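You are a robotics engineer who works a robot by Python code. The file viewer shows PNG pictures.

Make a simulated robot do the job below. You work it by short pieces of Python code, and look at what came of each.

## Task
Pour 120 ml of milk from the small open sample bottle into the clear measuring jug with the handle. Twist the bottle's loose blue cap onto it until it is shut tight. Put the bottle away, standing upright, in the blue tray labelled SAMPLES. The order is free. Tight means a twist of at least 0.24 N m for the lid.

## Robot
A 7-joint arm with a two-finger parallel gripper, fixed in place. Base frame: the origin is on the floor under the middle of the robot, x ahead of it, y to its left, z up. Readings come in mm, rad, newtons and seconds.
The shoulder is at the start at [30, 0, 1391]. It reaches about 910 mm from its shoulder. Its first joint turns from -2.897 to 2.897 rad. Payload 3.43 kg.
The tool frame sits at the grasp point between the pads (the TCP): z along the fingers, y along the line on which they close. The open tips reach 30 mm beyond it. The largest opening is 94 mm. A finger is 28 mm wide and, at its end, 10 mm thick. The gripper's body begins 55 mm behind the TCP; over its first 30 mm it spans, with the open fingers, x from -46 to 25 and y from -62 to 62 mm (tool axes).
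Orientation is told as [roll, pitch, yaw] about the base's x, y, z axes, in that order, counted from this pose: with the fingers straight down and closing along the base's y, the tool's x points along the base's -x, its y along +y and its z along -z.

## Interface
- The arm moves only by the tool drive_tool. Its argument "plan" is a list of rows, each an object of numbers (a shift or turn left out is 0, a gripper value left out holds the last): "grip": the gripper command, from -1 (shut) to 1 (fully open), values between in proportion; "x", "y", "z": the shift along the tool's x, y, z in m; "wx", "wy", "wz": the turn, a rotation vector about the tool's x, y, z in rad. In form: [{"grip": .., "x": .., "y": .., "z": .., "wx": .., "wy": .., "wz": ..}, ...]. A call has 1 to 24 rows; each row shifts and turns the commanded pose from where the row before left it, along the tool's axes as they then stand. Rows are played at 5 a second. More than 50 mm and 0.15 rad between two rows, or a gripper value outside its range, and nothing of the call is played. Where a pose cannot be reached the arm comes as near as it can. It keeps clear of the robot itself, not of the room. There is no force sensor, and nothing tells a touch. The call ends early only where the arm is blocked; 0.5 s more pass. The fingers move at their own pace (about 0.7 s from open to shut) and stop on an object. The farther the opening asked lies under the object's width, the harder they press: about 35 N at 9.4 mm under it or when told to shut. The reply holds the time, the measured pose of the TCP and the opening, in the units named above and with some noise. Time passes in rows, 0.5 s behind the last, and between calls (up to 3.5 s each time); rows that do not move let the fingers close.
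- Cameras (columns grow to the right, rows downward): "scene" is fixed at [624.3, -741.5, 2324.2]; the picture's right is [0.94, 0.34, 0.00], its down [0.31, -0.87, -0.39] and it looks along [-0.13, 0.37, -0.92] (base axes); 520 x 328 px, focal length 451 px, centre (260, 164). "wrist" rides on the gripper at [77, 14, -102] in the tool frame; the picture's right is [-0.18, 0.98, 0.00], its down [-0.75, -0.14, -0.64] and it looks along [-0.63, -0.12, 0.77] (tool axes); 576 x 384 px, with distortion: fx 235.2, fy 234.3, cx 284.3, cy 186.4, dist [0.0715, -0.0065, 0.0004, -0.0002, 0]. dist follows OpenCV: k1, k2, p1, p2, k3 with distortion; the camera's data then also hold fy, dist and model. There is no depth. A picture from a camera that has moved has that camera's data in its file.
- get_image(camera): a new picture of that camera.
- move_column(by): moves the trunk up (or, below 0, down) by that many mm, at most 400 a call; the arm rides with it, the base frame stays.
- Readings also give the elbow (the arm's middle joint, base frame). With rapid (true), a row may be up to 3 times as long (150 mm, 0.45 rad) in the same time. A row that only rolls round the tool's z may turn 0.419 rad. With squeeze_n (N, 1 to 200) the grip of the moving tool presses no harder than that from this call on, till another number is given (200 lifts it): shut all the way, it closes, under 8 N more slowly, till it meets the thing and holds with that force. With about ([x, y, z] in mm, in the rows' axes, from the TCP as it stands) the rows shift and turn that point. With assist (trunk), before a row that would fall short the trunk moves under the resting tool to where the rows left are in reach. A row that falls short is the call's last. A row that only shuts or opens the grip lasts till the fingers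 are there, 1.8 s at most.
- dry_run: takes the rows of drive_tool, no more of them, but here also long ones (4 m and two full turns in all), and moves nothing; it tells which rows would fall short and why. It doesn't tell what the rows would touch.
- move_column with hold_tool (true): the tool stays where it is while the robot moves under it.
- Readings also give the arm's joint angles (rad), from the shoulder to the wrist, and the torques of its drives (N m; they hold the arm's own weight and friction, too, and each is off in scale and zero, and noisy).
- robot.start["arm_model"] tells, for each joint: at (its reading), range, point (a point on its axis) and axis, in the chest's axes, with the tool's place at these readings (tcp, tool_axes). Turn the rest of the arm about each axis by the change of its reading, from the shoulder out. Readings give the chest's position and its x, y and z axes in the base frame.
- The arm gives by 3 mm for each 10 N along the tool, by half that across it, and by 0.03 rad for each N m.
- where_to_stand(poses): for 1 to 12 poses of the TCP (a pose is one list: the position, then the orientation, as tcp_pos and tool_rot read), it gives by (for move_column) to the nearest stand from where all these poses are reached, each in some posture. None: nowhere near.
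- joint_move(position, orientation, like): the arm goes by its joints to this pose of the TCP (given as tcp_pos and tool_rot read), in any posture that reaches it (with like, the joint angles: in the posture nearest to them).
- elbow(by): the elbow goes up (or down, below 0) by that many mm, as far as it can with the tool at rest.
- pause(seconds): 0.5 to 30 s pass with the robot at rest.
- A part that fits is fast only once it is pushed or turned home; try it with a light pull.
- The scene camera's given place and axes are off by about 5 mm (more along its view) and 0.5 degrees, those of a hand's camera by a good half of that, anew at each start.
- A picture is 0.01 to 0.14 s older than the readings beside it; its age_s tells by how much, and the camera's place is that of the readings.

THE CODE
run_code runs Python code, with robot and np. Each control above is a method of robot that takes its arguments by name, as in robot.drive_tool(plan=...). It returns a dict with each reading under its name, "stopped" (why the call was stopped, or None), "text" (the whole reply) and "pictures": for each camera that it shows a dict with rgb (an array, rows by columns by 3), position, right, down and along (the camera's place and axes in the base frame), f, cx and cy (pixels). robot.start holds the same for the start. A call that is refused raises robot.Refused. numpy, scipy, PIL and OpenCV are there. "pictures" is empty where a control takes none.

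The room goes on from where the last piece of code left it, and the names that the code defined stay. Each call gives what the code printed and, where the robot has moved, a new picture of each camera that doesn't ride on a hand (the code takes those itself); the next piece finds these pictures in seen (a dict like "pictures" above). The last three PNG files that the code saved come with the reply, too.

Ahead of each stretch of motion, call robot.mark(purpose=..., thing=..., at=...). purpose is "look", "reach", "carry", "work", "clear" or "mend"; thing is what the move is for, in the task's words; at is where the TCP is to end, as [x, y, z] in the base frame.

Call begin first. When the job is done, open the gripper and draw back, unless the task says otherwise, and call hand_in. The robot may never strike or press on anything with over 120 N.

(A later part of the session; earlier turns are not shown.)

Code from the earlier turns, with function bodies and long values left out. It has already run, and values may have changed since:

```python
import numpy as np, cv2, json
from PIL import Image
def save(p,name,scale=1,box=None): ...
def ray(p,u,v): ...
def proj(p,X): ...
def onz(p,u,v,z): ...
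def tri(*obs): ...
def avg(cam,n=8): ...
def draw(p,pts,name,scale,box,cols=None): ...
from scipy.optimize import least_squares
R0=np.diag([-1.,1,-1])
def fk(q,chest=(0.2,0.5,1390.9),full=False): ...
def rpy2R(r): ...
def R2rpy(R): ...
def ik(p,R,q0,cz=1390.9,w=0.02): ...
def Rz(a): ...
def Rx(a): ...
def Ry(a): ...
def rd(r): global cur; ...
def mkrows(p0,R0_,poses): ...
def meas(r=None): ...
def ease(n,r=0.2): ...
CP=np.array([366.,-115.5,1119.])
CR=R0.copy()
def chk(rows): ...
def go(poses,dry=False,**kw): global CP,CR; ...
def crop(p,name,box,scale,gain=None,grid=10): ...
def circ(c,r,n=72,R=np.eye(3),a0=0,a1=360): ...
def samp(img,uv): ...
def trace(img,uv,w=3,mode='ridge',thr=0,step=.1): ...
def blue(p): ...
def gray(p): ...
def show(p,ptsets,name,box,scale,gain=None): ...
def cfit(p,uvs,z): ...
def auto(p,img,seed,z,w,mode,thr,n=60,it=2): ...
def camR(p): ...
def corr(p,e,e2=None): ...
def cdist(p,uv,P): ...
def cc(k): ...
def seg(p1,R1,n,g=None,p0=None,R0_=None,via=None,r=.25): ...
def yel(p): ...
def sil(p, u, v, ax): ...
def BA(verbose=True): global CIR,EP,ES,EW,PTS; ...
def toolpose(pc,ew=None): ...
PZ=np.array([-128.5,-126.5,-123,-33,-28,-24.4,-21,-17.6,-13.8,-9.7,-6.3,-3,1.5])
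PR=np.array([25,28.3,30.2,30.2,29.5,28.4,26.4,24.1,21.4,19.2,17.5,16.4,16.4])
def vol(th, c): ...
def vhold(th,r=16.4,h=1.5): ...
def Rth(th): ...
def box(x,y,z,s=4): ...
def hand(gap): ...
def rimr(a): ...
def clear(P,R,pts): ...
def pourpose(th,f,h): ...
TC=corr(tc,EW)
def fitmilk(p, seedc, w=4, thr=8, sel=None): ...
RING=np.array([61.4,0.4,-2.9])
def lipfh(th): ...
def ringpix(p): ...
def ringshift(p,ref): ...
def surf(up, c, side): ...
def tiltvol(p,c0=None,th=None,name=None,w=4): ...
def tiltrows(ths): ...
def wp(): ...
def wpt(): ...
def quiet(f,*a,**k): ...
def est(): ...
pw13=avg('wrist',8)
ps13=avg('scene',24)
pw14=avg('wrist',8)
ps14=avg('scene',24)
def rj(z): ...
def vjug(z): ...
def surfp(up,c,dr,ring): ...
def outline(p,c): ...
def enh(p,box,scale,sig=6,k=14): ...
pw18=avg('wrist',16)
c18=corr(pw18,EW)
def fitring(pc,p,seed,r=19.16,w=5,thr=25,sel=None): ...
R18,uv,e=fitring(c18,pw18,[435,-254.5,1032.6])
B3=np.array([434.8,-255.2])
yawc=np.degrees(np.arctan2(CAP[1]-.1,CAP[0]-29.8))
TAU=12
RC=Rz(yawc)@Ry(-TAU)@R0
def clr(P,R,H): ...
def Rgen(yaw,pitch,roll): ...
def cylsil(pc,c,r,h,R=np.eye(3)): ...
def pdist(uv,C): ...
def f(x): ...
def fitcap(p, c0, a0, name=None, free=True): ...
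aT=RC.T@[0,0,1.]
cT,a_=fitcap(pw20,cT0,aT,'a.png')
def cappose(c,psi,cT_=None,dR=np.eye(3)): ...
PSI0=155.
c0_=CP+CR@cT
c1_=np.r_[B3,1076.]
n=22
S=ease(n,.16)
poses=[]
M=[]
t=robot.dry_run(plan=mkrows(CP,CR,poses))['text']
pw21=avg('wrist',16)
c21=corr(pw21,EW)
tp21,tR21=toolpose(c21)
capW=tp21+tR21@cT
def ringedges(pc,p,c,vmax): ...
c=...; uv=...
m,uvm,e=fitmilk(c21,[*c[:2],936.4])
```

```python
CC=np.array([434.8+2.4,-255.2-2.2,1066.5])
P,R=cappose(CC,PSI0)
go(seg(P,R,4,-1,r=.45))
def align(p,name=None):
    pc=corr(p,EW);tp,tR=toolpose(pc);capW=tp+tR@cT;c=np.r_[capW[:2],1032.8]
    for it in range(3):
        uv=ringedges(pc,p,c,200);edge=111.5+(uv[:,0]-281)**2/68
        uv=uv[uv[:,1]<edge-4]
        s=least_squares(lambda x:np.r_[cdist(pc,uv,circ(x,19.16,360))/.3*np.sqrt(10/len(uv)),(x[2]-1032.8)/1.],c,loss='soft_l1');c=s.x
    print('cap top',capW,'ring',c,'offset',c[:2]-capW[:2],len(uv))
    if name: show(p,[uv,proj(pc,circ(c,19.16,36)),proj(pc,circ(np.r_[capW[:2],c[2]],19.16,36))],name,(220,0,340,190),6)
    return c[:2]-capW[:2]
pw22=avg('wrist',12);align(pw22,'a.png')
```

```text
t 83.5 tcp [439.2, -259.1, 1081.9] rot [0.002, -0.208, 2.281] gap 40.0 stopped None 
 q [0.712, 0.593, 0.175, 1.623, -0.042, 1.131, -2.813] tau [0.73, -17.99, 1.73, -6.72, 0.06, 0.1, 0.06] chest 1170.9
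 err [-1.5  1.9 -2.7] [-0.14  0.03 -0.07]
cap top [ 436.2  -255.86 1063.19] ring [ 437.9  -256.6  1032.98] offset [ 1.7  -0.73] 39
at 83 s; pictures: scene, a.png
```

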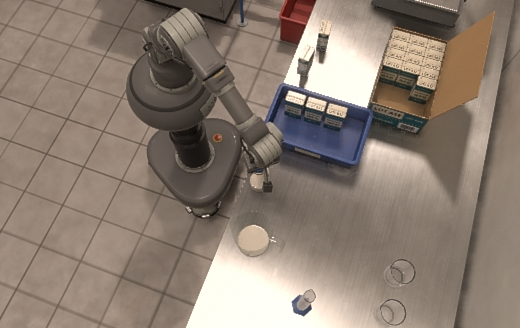

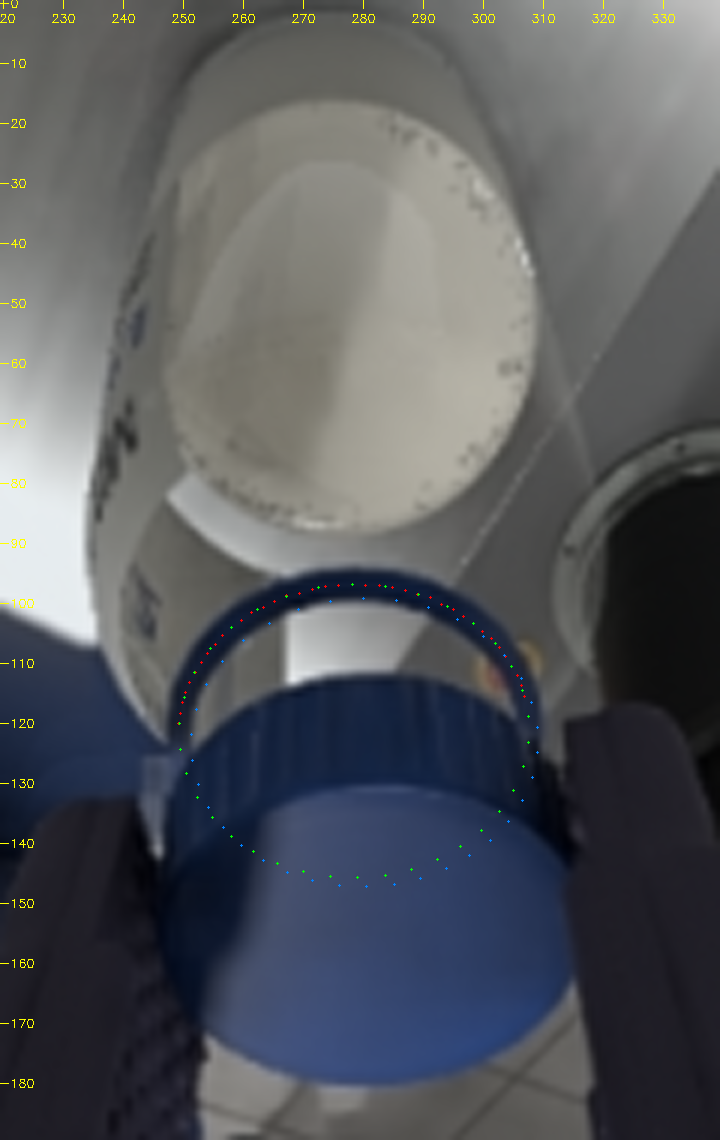

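```python
def force(r,ref):
    q=np.array(r['joint angles']);p,R,pts,axs=fk(q,r['chest position'],True);c=p+R@cT
    Jz=np.array([np.cross(axs[i],(c-pts[i])/1000)[2] for i in range(7)]);d=np.array(r['joint torques'])-np.array(ref['joint torques'])
    return (d[[1,3]]/Jz[[1,3]]).round(1),Jz
FREE=cur
CC=CC+[1.5,-.8,0]
P1,R=cappose(CC+[0,0,-1],PSI0);CC[2]=1057.5;P,R=cappose(CC,PSI0)
go([(P1,R,-1)]+seg(P,R,4,-1,p0=P1,r=.3))
print(force(cur,FREE))
pw23=avg('wrist',12);align(pw23,'a.png')
```

```text
t 84.6 tcp [440.4, -261.3, 1081.1] rot [0.0, -0.213, 2.279] gap 40.0 stopped None 
 q [0.714, 0.606, 0.176, 1.609, -0.04, 1.138, -2.817] tau [1.22, -11.91, 1.37, -4.07, -0.11, -0.72, 0.04] chest 1171.7
 err [-1.8  0.5  5.5] [ 0.15  0.13 -0.21]
(array([-12.8, -10.8]), array([-0.  , -0.48,  0.04, -0.24,  0.01,  0.05,  0.  ]))
cap top [ 437.47 -257.63 1061.6 ] ring [ 437.54 -256.98 1032.47] offset [0.08 0.65] 32
at 85 s; pictures: scene, a.png
```

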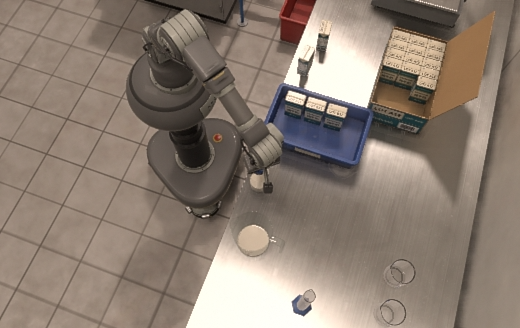

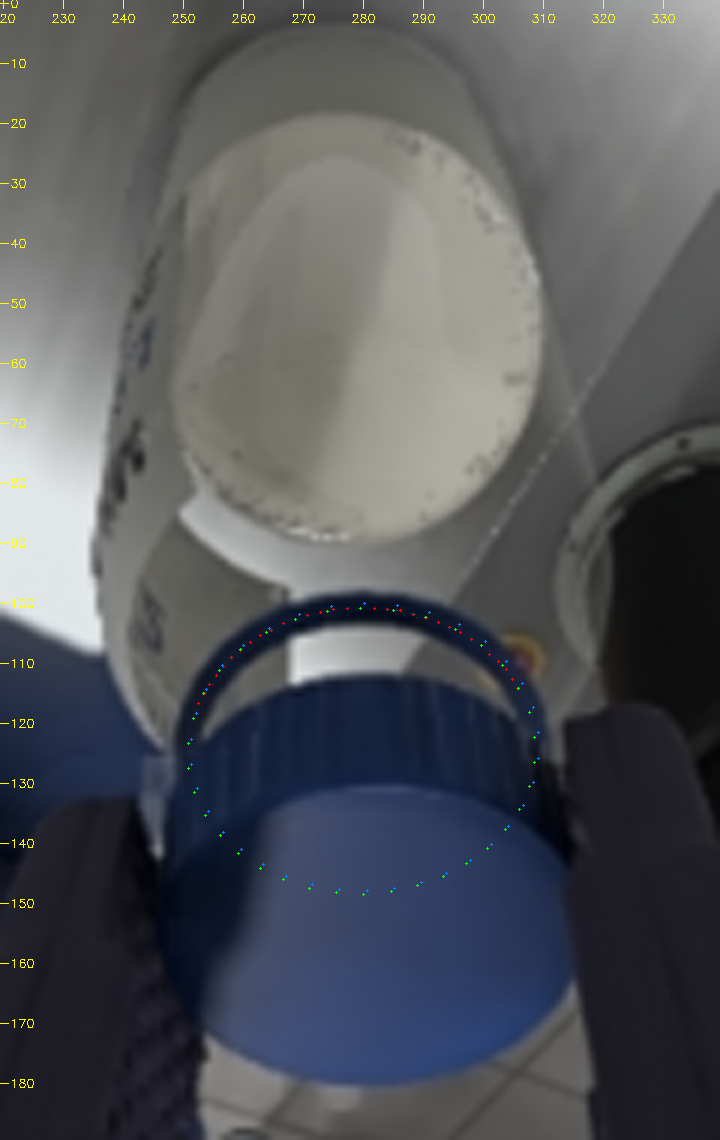

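```python
for h in(12,16,20,24): print(h,proj(TC,[RING+[h,-17.9,0],RING+[h,17.9,0],RING+[h,-17.9*.7,17.9*.7]]).ravel())
tpx,tRx=toolpose(corr(pw14,EW));csx=corr(ps14,ES)
pts=[proj(csx,circ(tpx+tRx@(RING+[h,0,0]),r,24,R=tRx@Ry(90))) for h,r in((0,19.2),(15,17.9),(25,17.9))]
pp=dict(ps14);pp['rgb']=(ps14['rgb']+ps13['rgb'])/2
a=show(pp,pts,'a.png',(232,220,267,250),22,(25,99));b=crop(pp,'a.png',(232,220,267,250),22,(25,99))
Image.fromarray(np.hstack([a,b])).save('a.png')
_=crop(pw13,'b.png',(160,0,320,70),8,(15,97))
a=show(enh(pw18,0,0,10,9),[proj(c18,circ(R18+[0,0,h],17.9,16)) for h in(15,20,25)],'c.png',(235,135,335,215),12)
```

```text
12 [180.82   6.04 293.45 -21.19 206.82   0.27]
16 [174.14 -11.32 291.27 -40.76 201.83 -15.39]
20 [166.86 -30.21 288.89 -62.19 196.43 -32.28]
24 [158.89 -50.87 286.28 -85.74 190.59 -50.56]
at 85 s; pictures: a.png, b.png, c.png
```

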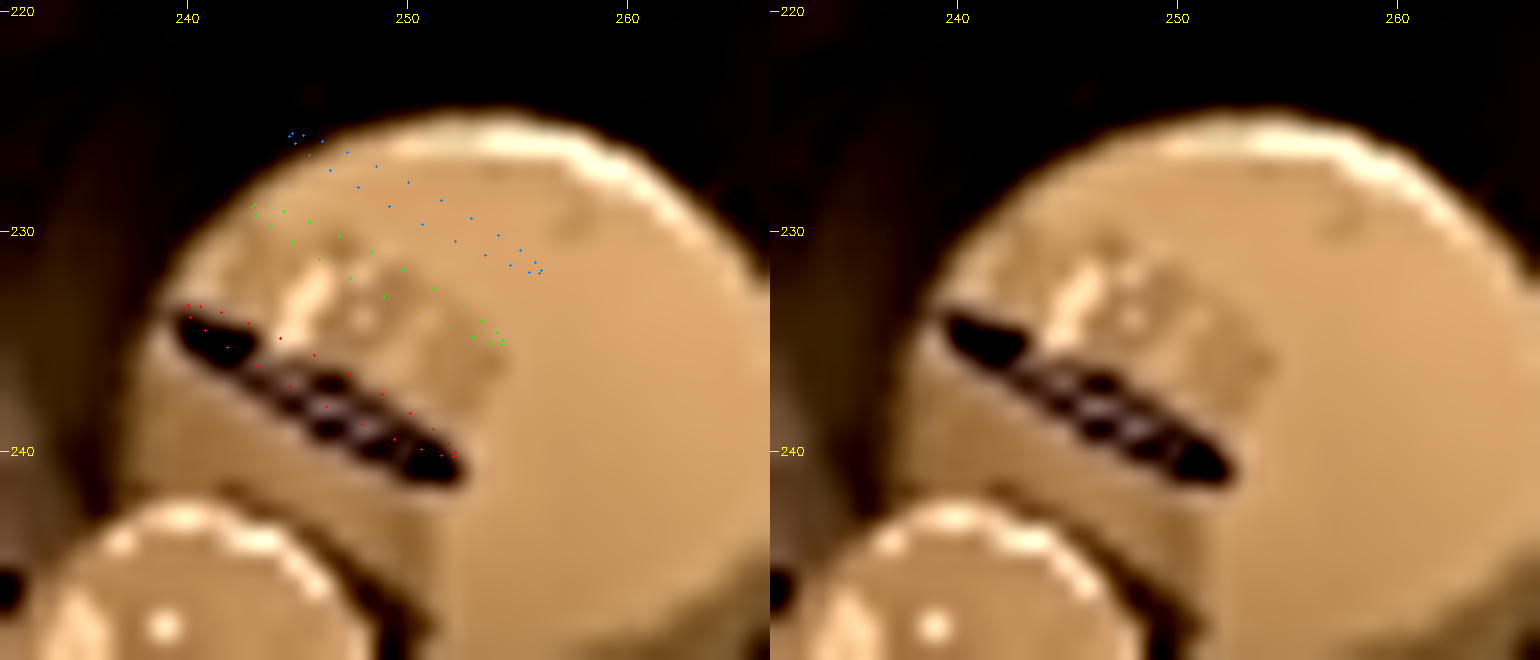

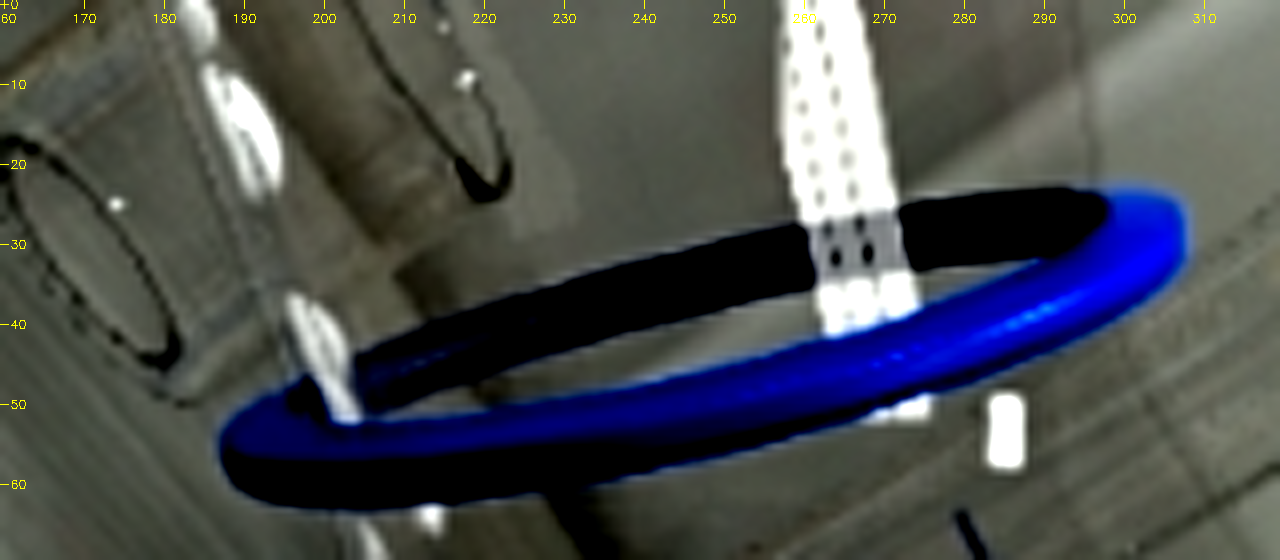

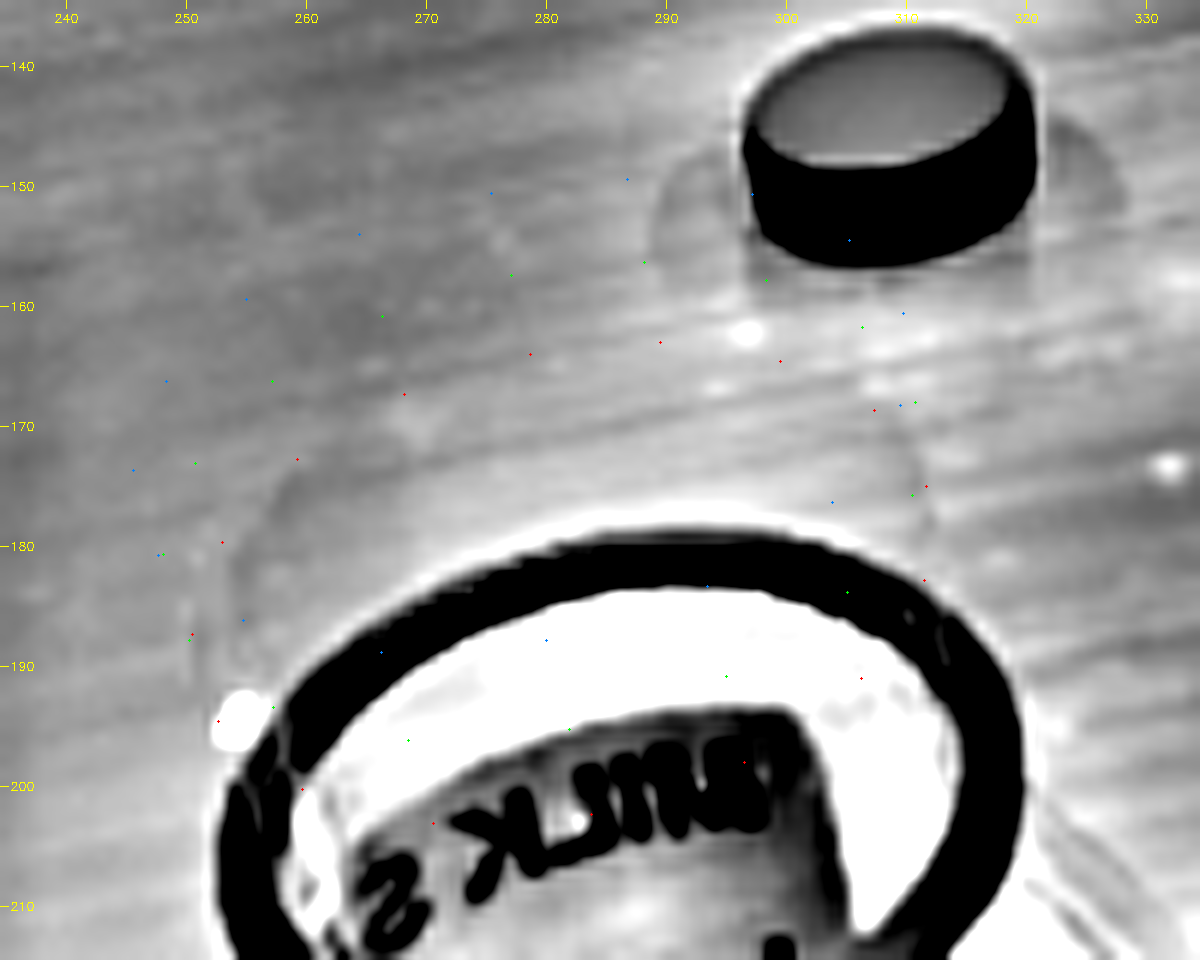

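```python
PSI=PSI0
def twist(psi1,n,c1=None,r=.2):
    global PSI,CC
    c1=CC.copy() if c1 is None else np.array(c1,float);poses=[]
    for s in ease(n,r):
        s=min(s,1);P,R=cappose(CC+(c1-CC)*s,PSI+(psi1-PSI)*s);poses.append((P,R,-1))
    c=chk(mkrows(CP,CR,poses));assert c[1]<.15,c
    r_=go(poses);PSI=psi1;CC=c1;print('force',force(cur,FREE)[0]);return r_
robot.mark(purpose='work',thing='twist the blue cap shut',at=cappose([*CC[:2],1050],-150)[0].round().tolist())
twist(PSI0-80,12,CC+[-.3,.6,0])
pw24=avg('wrist',12);align(pw24,'a.png');save(pw24,'w24.png',2.5)
```

```text
t 87.3 tcp [434.9, -261.0, 1080.7] rot [-0.009, -0.217, 0.896] gap 40.0 stopped None 
 q [0.611, 0.48, -0.07, 1.819, 0.333, 0.86, -1.785] tau [0.63, -11.2, -0.34, -2.91, -0.25, 0.05, 0.19] chest 1170.0
 err [-0.5  0.6  5.1] [ 0.02 -0.66  0.44]
force [-14.1 -13.7]
cap top [ 438.82 -255.92 1061.24] ring [ 442.57 -258.94 1032.62] offset [ 3.75 -3.02] 33
at 87 s; pictures: scene, a.png, w24.png
```

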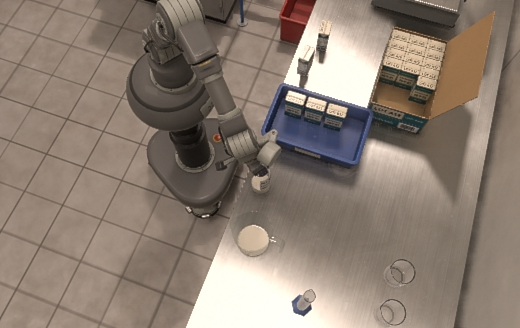

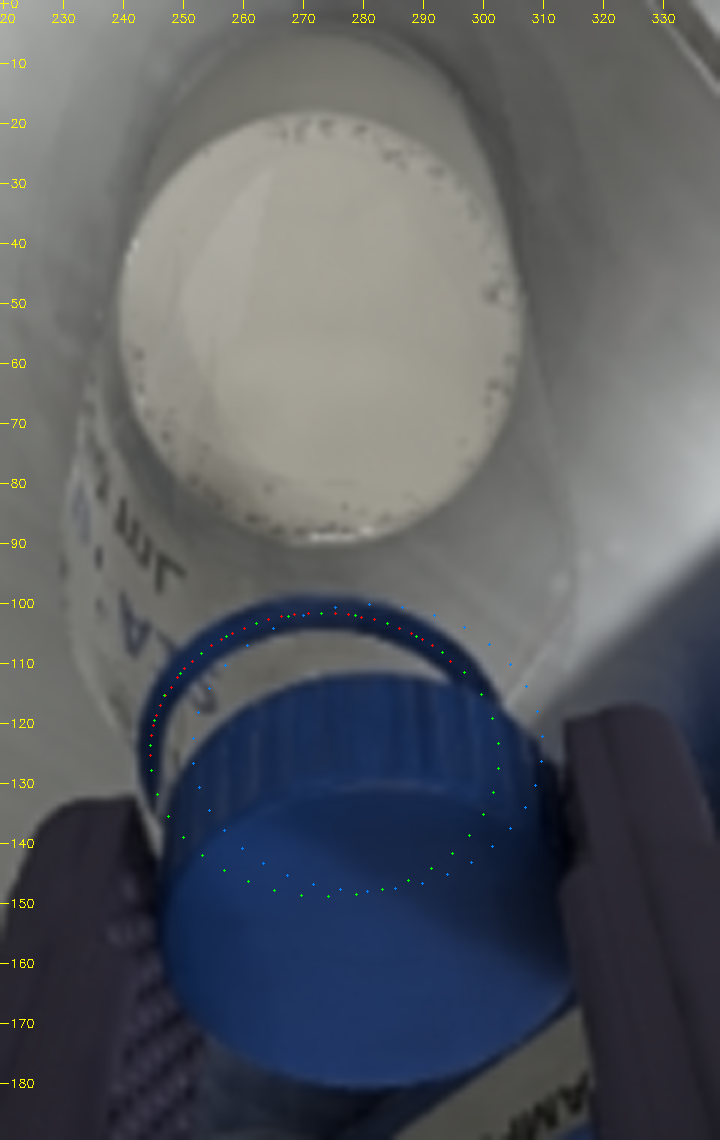

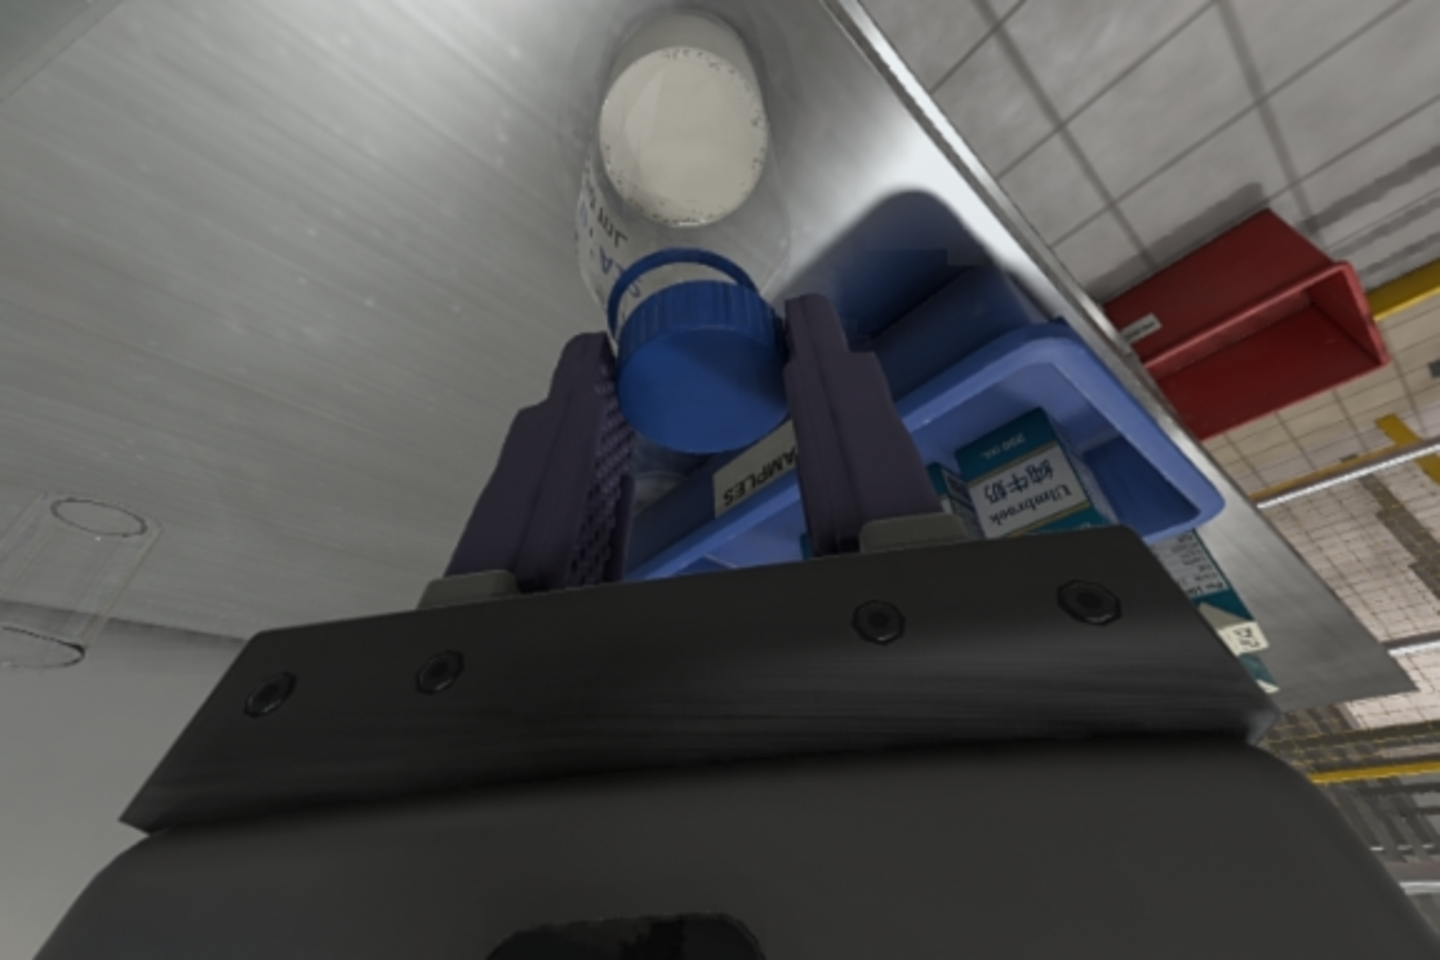

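```python
nT=np.array([aT[2],0,-aT[0]])*-1;print('cap near dir in tool',nT,aT)
ET=cT-aT*14.65-nT*18.5
nW=Rz(PSI0)@RC@nT;lW=np.cross([0,0,1.],nW);print(nW)
def epose(E,beta,psi=PSI0):
    R=Rz(psi)@Rz(yawc)@Ry(-(TAU-beta))@R0;return np.array(E)-R@ET,R
N=np.array([441.0,-258.2,0]);ZL=1047.4;OFF=np.array([-1.2,1.3,-2.9])
EH=N-nW*21.4+[0,0,ZL+3.0]-OFF
robot.mark(purpose='mend',thing='blue cap that rode on the lip',at=epose(EH,12)[0].round().tolist())
poses=[]
for z in(1060.5,1065,1069.5): P,R=cappose([*CC[:2],z],PSI);poses.append((P,R,-1))
Pa,Ra=poses[-1][:2];Pb,Rb=epose(EH,12);ca=Pa+Ra@cT;cb=Pb+Rb@cT
for s in ease(12,.2):
    s=min(s,1);psi=PSI+(PSI0-PSI)*s;R=epose(EH,12*s,psi)[1];c=ca+(cb-ca)*s+[0,0,2.5*np.sin(np.pi*s)]
    poses.append((c-R@cT,R,-1))
print(chk(mkrows(CP,CR,poses)),[round(((P+R@cT)+np.array([q_@R.T for q_ in [-aT*14.65-nT*21,-aT*14.65+nT*21]]))[:,2].min()-2.9-ZL,1) for P,R,g in poses])
go(poses);PSI=PSI0
def relE(p,name=None):
    pc=corr(p,EW);tp,tR=toolpose(pc);Ew=tp+tR@ET;c=np.r_[N[:2],1032.6]
    capuv=cylsil(TC,cT,21,14.65,np.c_[nT,np.cross(aT,nT),aT]).astype(np.float32)
    for it in range(4):
        uv=ringedges(pc,p,c,200);uv=uv[[cv2.pointPolygonTest(capuv,(float(u),float(v)),True)<-4 and v<135 for u,v in uv]]
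        s=least_squares(lambda x:np.r_[cdist(pc,uv,circ(x,19.16,360))/.3*np.sqrt(10/len(uv)),(x[2]-1032.6)/1.],c,loss='soft_l1');c=s.x
    d=Ew-c;print('ring',c,'E',Ew,'gap to neck %.1f lateral %.1f above lip %.1f'%(-d@nW-17.9,d@lW,d[2]-14.6),len(uv))
    if name: show(p,[uv,proj(pc,circ(c,19.16,36)),proj(pc,circ(c+[0,0,14.6],17.9,36))],name,(220,0,340,190),6)
    return -d@nW-17.9,d@lW,d[2]-14.6,c
pw25=avg('wrist',12);g25=relE(pw25,'a.png');FREE2=cur
```

```text
cap near dir in tool [ 0.98 -0.   -0.21] [-0.21  0.   -0.98]
[ 0.65 -0.76 -0.  ]
(np.float64(0.0045), np.float64(0.14605416933365364)) [np.float64(-4.5), np.float64(0.0), np.float64(4.5), np.float64(4.7), np.float64(5.0), np.float64(5.5), np.float64(5.9), np.float64(6.0), np.float64(5.9), np.float64(5.6), np.float64(5.0), np.float64(4.2), np.float64(3.3), np.float64(2.7), np.float64(2.5)]
t 91.4 tcp [437.6, -254.5, 1088.6] rot [0.001, -0.002, 2.278] gap 40.0 stopped None 
 q [0.675, 0.473, 0.154, 1.785, -0.091, 0.894, -2.759] tau [0.67, -15.95, 1.36, -7.36, 0.05, -0.14, 0.08] chest 1170.0
 err [-1.4  0.9 -1.7] [ 0.05  0.12 -0.27]
ring [ 444.23 -260.43 1032.8 ] E [ 427.71 -243.08 1050.58] gap to neck 6.0 lateral -1.2 above lip 3.2 45
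at 91 s; pictures: scene, a.png
```

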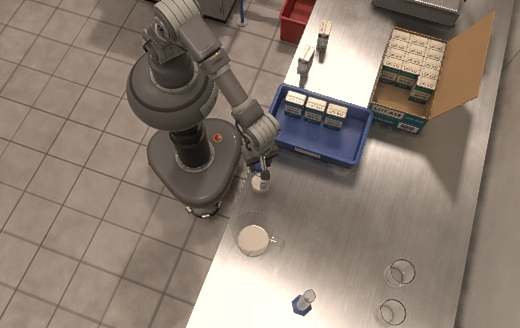

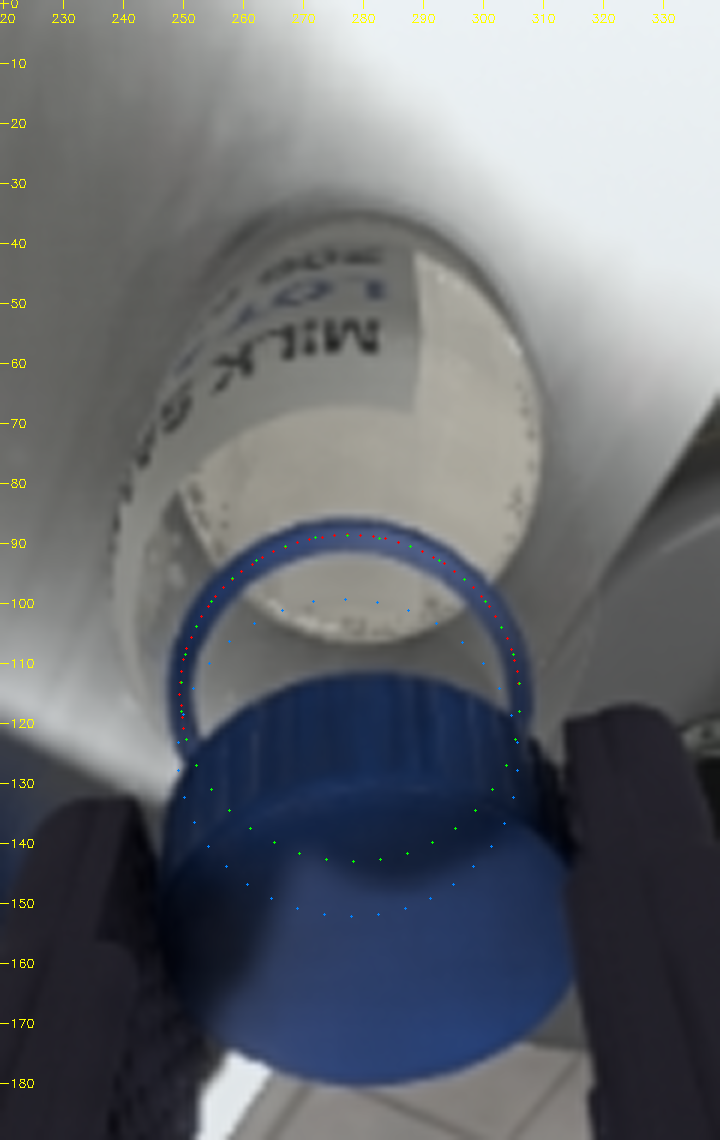

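```python
Ec=CP+CR@ET
def epath(keys,ns):
    out=[];E0,b0=Ec.copy(),BETA
    for (E1,b1),n in zip(keys,ns):
        for s in np.arange(1,n+1)/n:
            P,R=epose(E0+(E1-E0)*s,b0+(b1-b0)*s);out.append((P,R,-1))
        E0,b0=E1,b1
    return out
BETA=12.
E1=Ec+lW*1.2+nW*1.3+[0,0,-5.3];E2=E1+nW*5.2+[0,0,-.3]
go(epath([(E1,12),(E2,12)],[3,4]));Ec=E2
print(force(cur,FREE2)[0])
pw26=avg('wrist',12);g26=relE(pw26,'a.png')
```

```text
t 93.3 tcp [443.7, -258.5, 1082.4] rot [0.001, -0.002, 2.278] gap 40.0 stopped None 
 q [0.674, 0.501, 0.152, 1.765, -0.094, 0.888, -2.758] tau [1.29, -16.47, 1.39, -7.09, 0.05, -0.19, 0.0] chest 1169.2
 err [-0.4  1.  -2.3] [ 0.05  0.12 -0.27]
[ 1.1 -1. ]
Traceback (most recent call last):
  File "code62", line 14, in <module>
    pw26=avg('wrist',12);g26=relE(pw26,'a.png')
                             ~~~~^^^^^^^^^^^^^^
  File "code61", line 23, in relE
    s=least_squares(lambda x:np.r_[cdist(pc,uv,circ(x,19.16,360))/.3*np.sqrt(10/len(uv)),(x[2]-1032.6)/1.],c,loss='soft_l1');c=s.x
  File "code61", line 23, in <lambda>
    s=least_squares(lambda x:np.r_[cdist(pc,uv,circ(x,19.16,360))/.3*np.sqrt(10/len(uv)),(x[2]-1032.6)/1.],c,loss='soft_l1');c=s.x
                                                                             ~~^~~~~~~~
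ZeroDivisionError: division by zero
at 93 s; pictures: scene
```

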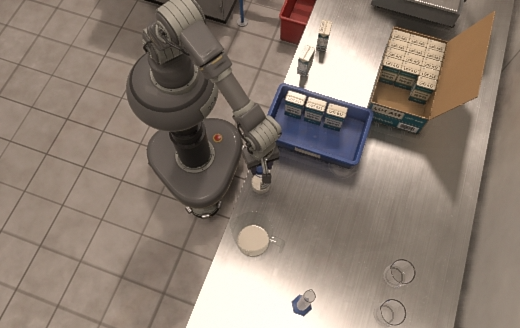

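```python
N=np.r_[g25[3][:2],0]
_=crop(pw26,'b.png',(220,0,340,190),6)
try: g26=relE(pw26,'a.png')
except Exception as ex: print(ex)
```

```text
ring [ 446.43 -262.82 1032.57] E [ 433.96 -248.56 1044.37] gap to neck 1.0 lateral -0.1 above lip -2.8 29
at 93 s; pictures: b.png, a.png
```

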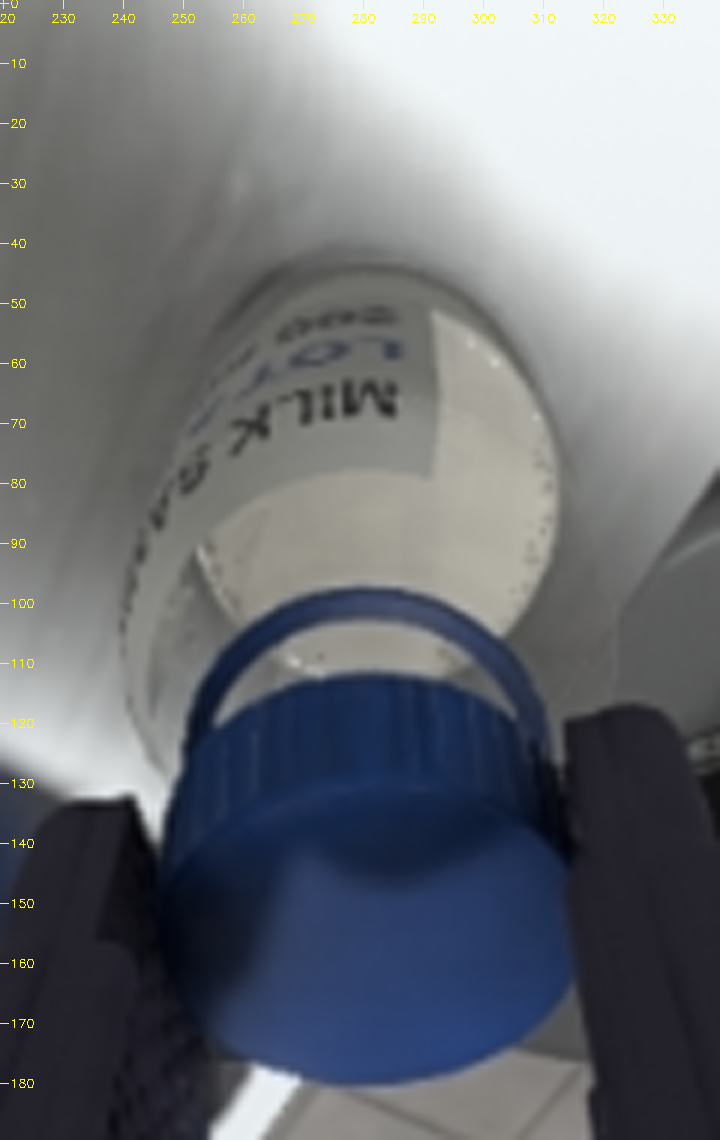

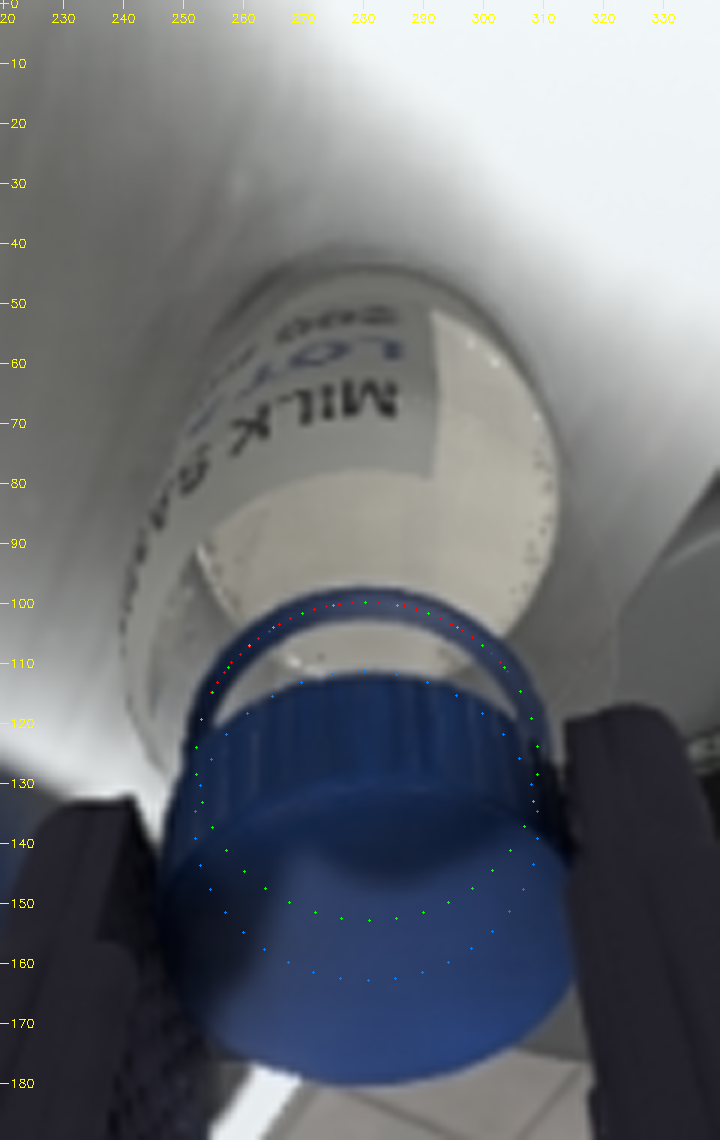

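```python
for p,uv,uv2 in((pw25,(279,34.6),(288.3,68.2)),(pw26,(282,43.4),(292,79.3))):
    pc=corr(p,EW);print(onz(pc,*uv,903),onz(pc,*uv2,1000))
print(g25[3],g26[3])
```

```text
[ 459.15 -285.2   903.  ] [ 449.25 -283.67 1000.  ]
[ 459.45 -286.86  903.  ] [ 450.31 -285.68 1000.  ]
[ 444.23 -260.43 1032.8 ] [ 446.43 -262.82 1032.57]
at 93 s; pictures: none, as the robot has not moved
```

```python
E3=Ec-nW*.6+[0,0,-.3];E4=E3-nW*1.0+[0,0,-3.5]
go(epath([(E3,0),(E4,0)],[6,3]));Ec=E4;BETA=0.
print(force(cur,FREE)[0])
pw27=avg('wrist',12);_=crop(pw27,'b.png',(220,0,340,190),6)
pc=corr(pw27,EW);tp,tR=toolpose(pc);print('cap top',tp+tR@cT,meas()[0]+meas()[1]@cT,'commanded',CP+CR@cT)
```

```text
t 95.2 tcp [448.6, -263.1, 1076.5] rot [0.002, -0.208, 2.277] gap 40.0 stopped None 
 q [0.682, 0.621, 0.141, 1.588, -0.026, 1.136, -2.824] tau [0.52, -18.85, 1.56, -6.93, 0.07, 0.05, 0.09] chest 1169.7
 err [ 0.7  0.8 -0.2] [-0.14  0.03 -0.3 ]
[1.8 0.9]
cap top [ 443.94 -260.46 1056.57] [ 445.15 -259.48 1058.36] commanded [ 444.42 -260.23 1058.55]
at 95 s; pictures: scene, b.png
```

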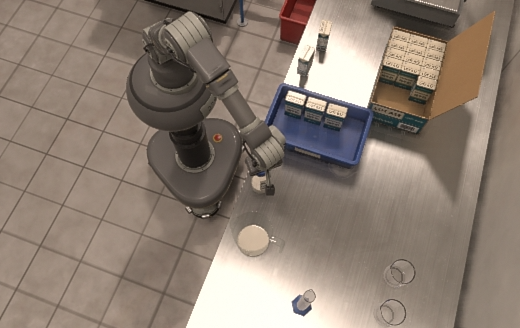

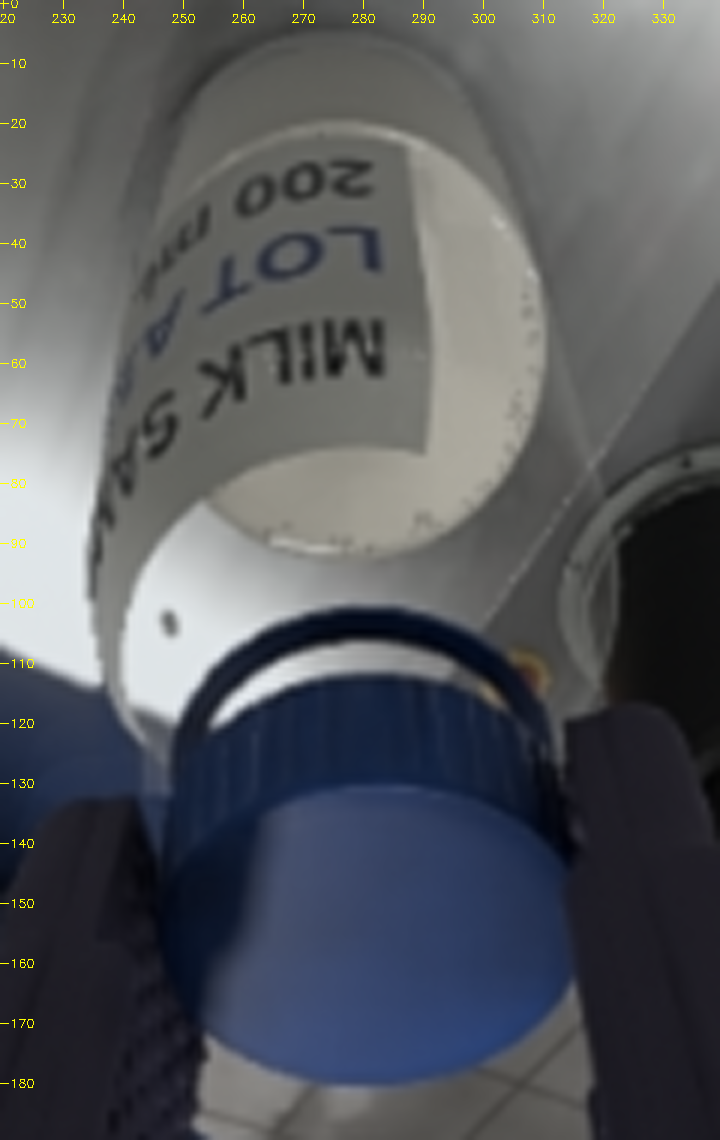

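```python
CC=CP+CR@cT;FREE=cur
robot.mark(purpose='work',thing='twist the blue cap shut',at=cappose([*CC[:2],1050],-150)[0].round().tolist())
CC[2]=1048.5;P,R=cappose(CC,PSI0)
go(seg(P,R,4,-1,r=.3));print(force(cur,FREE)[0])
def state(name='b.png'):
    p=avg('wrist',12);crop(p,name,(220,0,340,190),6)
    pc=corr(p,EW);tp,tR=toolpose(pc);print('cap top',tp+tR@cT,meas()[0]+meas()[1]@cT,'commanded',CP+CR@cT);return p
pw28=state()
```

```text
t 96.3 tcp [447.8, -263.8, 1072.1] rot [0.001, -0.206, 2.277] gap 40.0 stopped None 
 q [0.684, 0.63, 0.141, 1.59, -0.028, 1.126, -2.824] tau [-0.67, -10.01, 1.94, -2.54, 0.16, -0.54, 0.08] chest 1170.1
 err [-0.1  0.1  5.5] [-0.19 -0.09 -0.31]
[-18.2 -17.9]
cap top [ 443.11 -260.26 1052.42] [ 444.39 -260.2  1053.95] commanded [ 444.42 -260.23 1048.5 ]
at 96 s; pictures: scene, b.png
```

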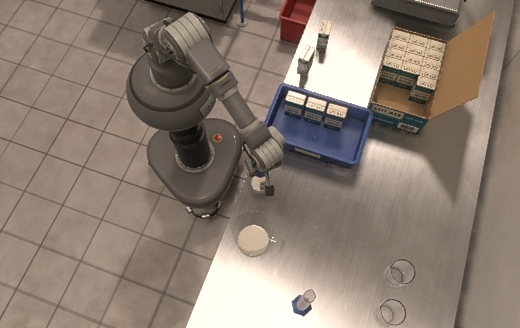

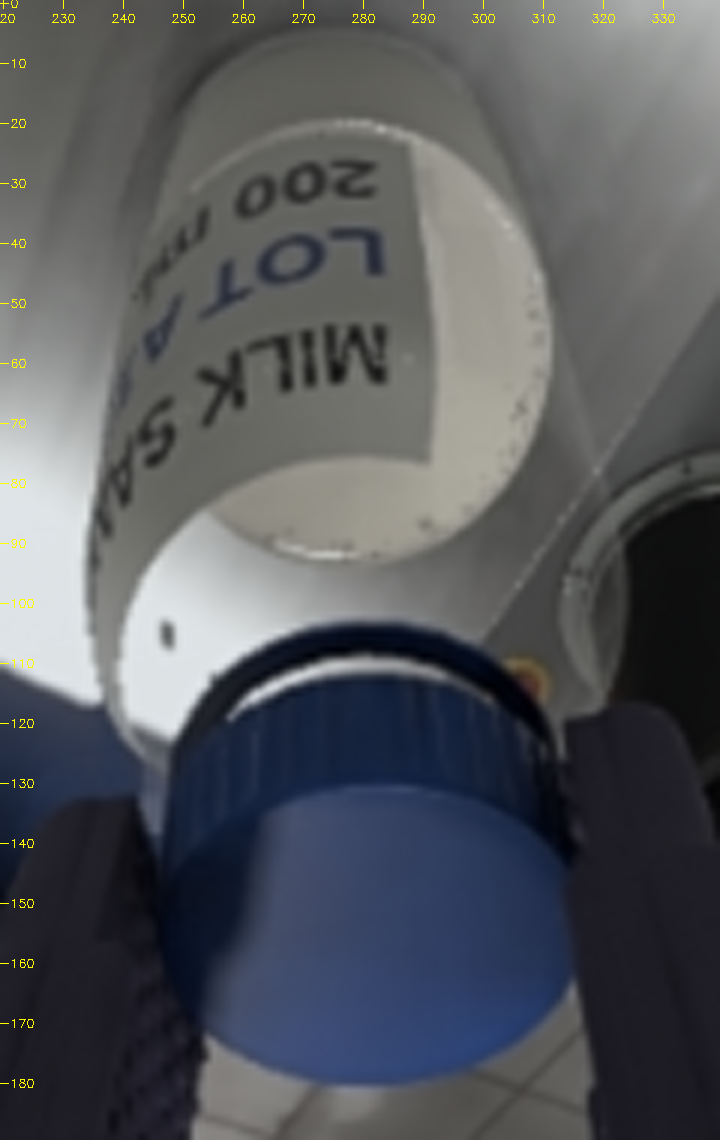

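```python
ps28=avg('scene',8)
twist(PSI0-170,24,CC+[0,0,-2.0],r=.12)
pw29=state();save(pw29,'w29.png',2.5)
```

```text
t 101.7 tcp [439.9, -256.8, 1070.8] rot [-0.002, -0.215, -0.682] gap 40.0 stopped None 
 q [0.066, 0.485, -0.597, 1.962, 0.442, 0.593, -0.243] tau [1.03, -8.46, -0.27, -2.14, -0.05, 0.26, 0.05] chest 1169.6
 err [-0.5  0.4  6.2] [-0.29 -0.18  0.11]
force [-24.1 -16. ]
cap top [ 444.93 -260.91 1050.88] [ 444.   -259.87 1052.7 ] commanded [ 444.42 -260.23 1046.5 ]
at 102 s; pictures: scene, b.png, w29.png
```

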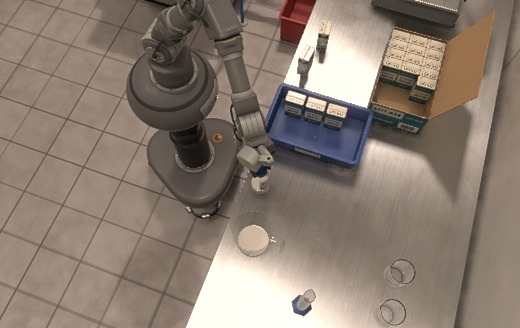

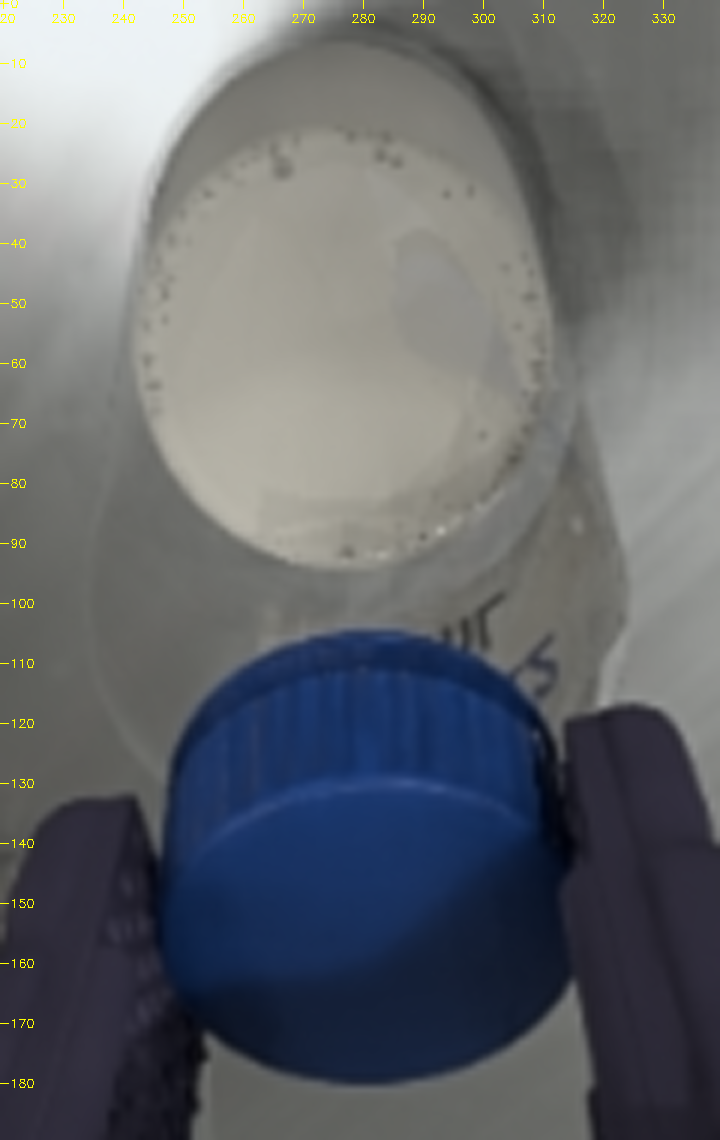

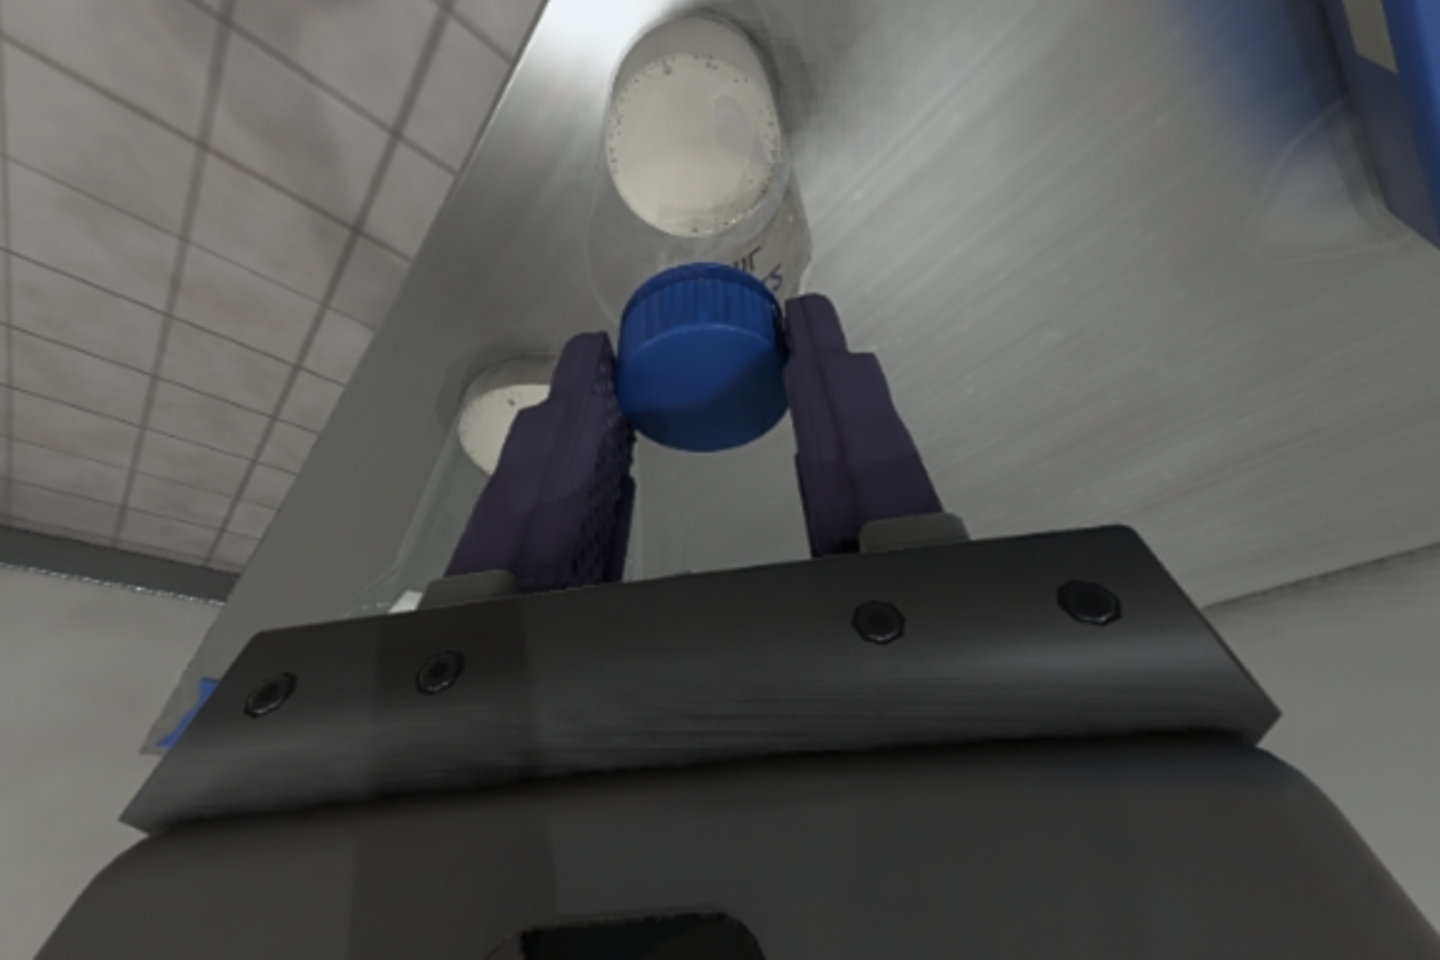

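```python
def unwrap(p,ctr,hs=np.arange(-85,-14,.5)):
    pc=corr(p,EW);az=np.radians(np.arange(0,360,1.));r=np.interp(hs,PZ,PR)+1.7
    X=np.stack([ctr[0]+np.outer(r,np.cos(az)),ctr[1]+np.outer(r,np.sin(az)),1032.6+hs[:,None]+0*az],-1)
    uv=proj(pc,X.reshape(-1,3)).astype(np.float32).reshape(len(hs),360,2)
    return cv2.remap(np.asarray(p['rgb'],np.float32),uv[...,0],uv[...,1],cv2.INTER_CUBIC)[::-1]
def capxy(p):
    tp,tR=toolpose(corr(p,EW));return (tp+tR@cT)[:2]
def strips(ps_,name):
    im=np.vstack([unwrap(p,capxy(p)) for p in ps_]);im=np.clip(cv2.resize(im,None,fx=4,fy=2.2,interpolation=cv2.INTER_CUBIC)*1.4,0,255).astype(np.uint8).copy()
    for a in range(0,360,20): cv2.putText(im,str(a),(a*4,12),0,.4,(255,255,0),1);cv2.line(im,(a*4,0),(a*4,im.shape[0]),(255,255,0),1) if a%60==0 else None
    Image.fromarray(im).save(name)
twist(PSI-140,20,CC+[0,0,-1.7],r=.12)
pw30=state();strips([pw28,pw29,pw30],'u.png')
```

```text
t 106.2 tcp [448.8, -259.1, 1069.2] rot [0.0, -0.213, -3.122] gap 40.0 stopped None 
 q [-0.213, 0.998, -1.21, 1.614, 0.775, 1.325, 1.988] tau [1.66, -11.17, -2.34, -1.78, 0.47, -0.42, 0.22] chest 1170.4
 err [-0.6  0.8  6.3] [-0.    0.2   0.34]
force [-22.  -30.6]
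cap top [ 444.19 -261.43 1050.91] [ 443.72 -259.44 1051.09] commanded [ 444.42 -260.23 1044.8 ]
at 106 s; pictures: scene, b.png, u.png
```

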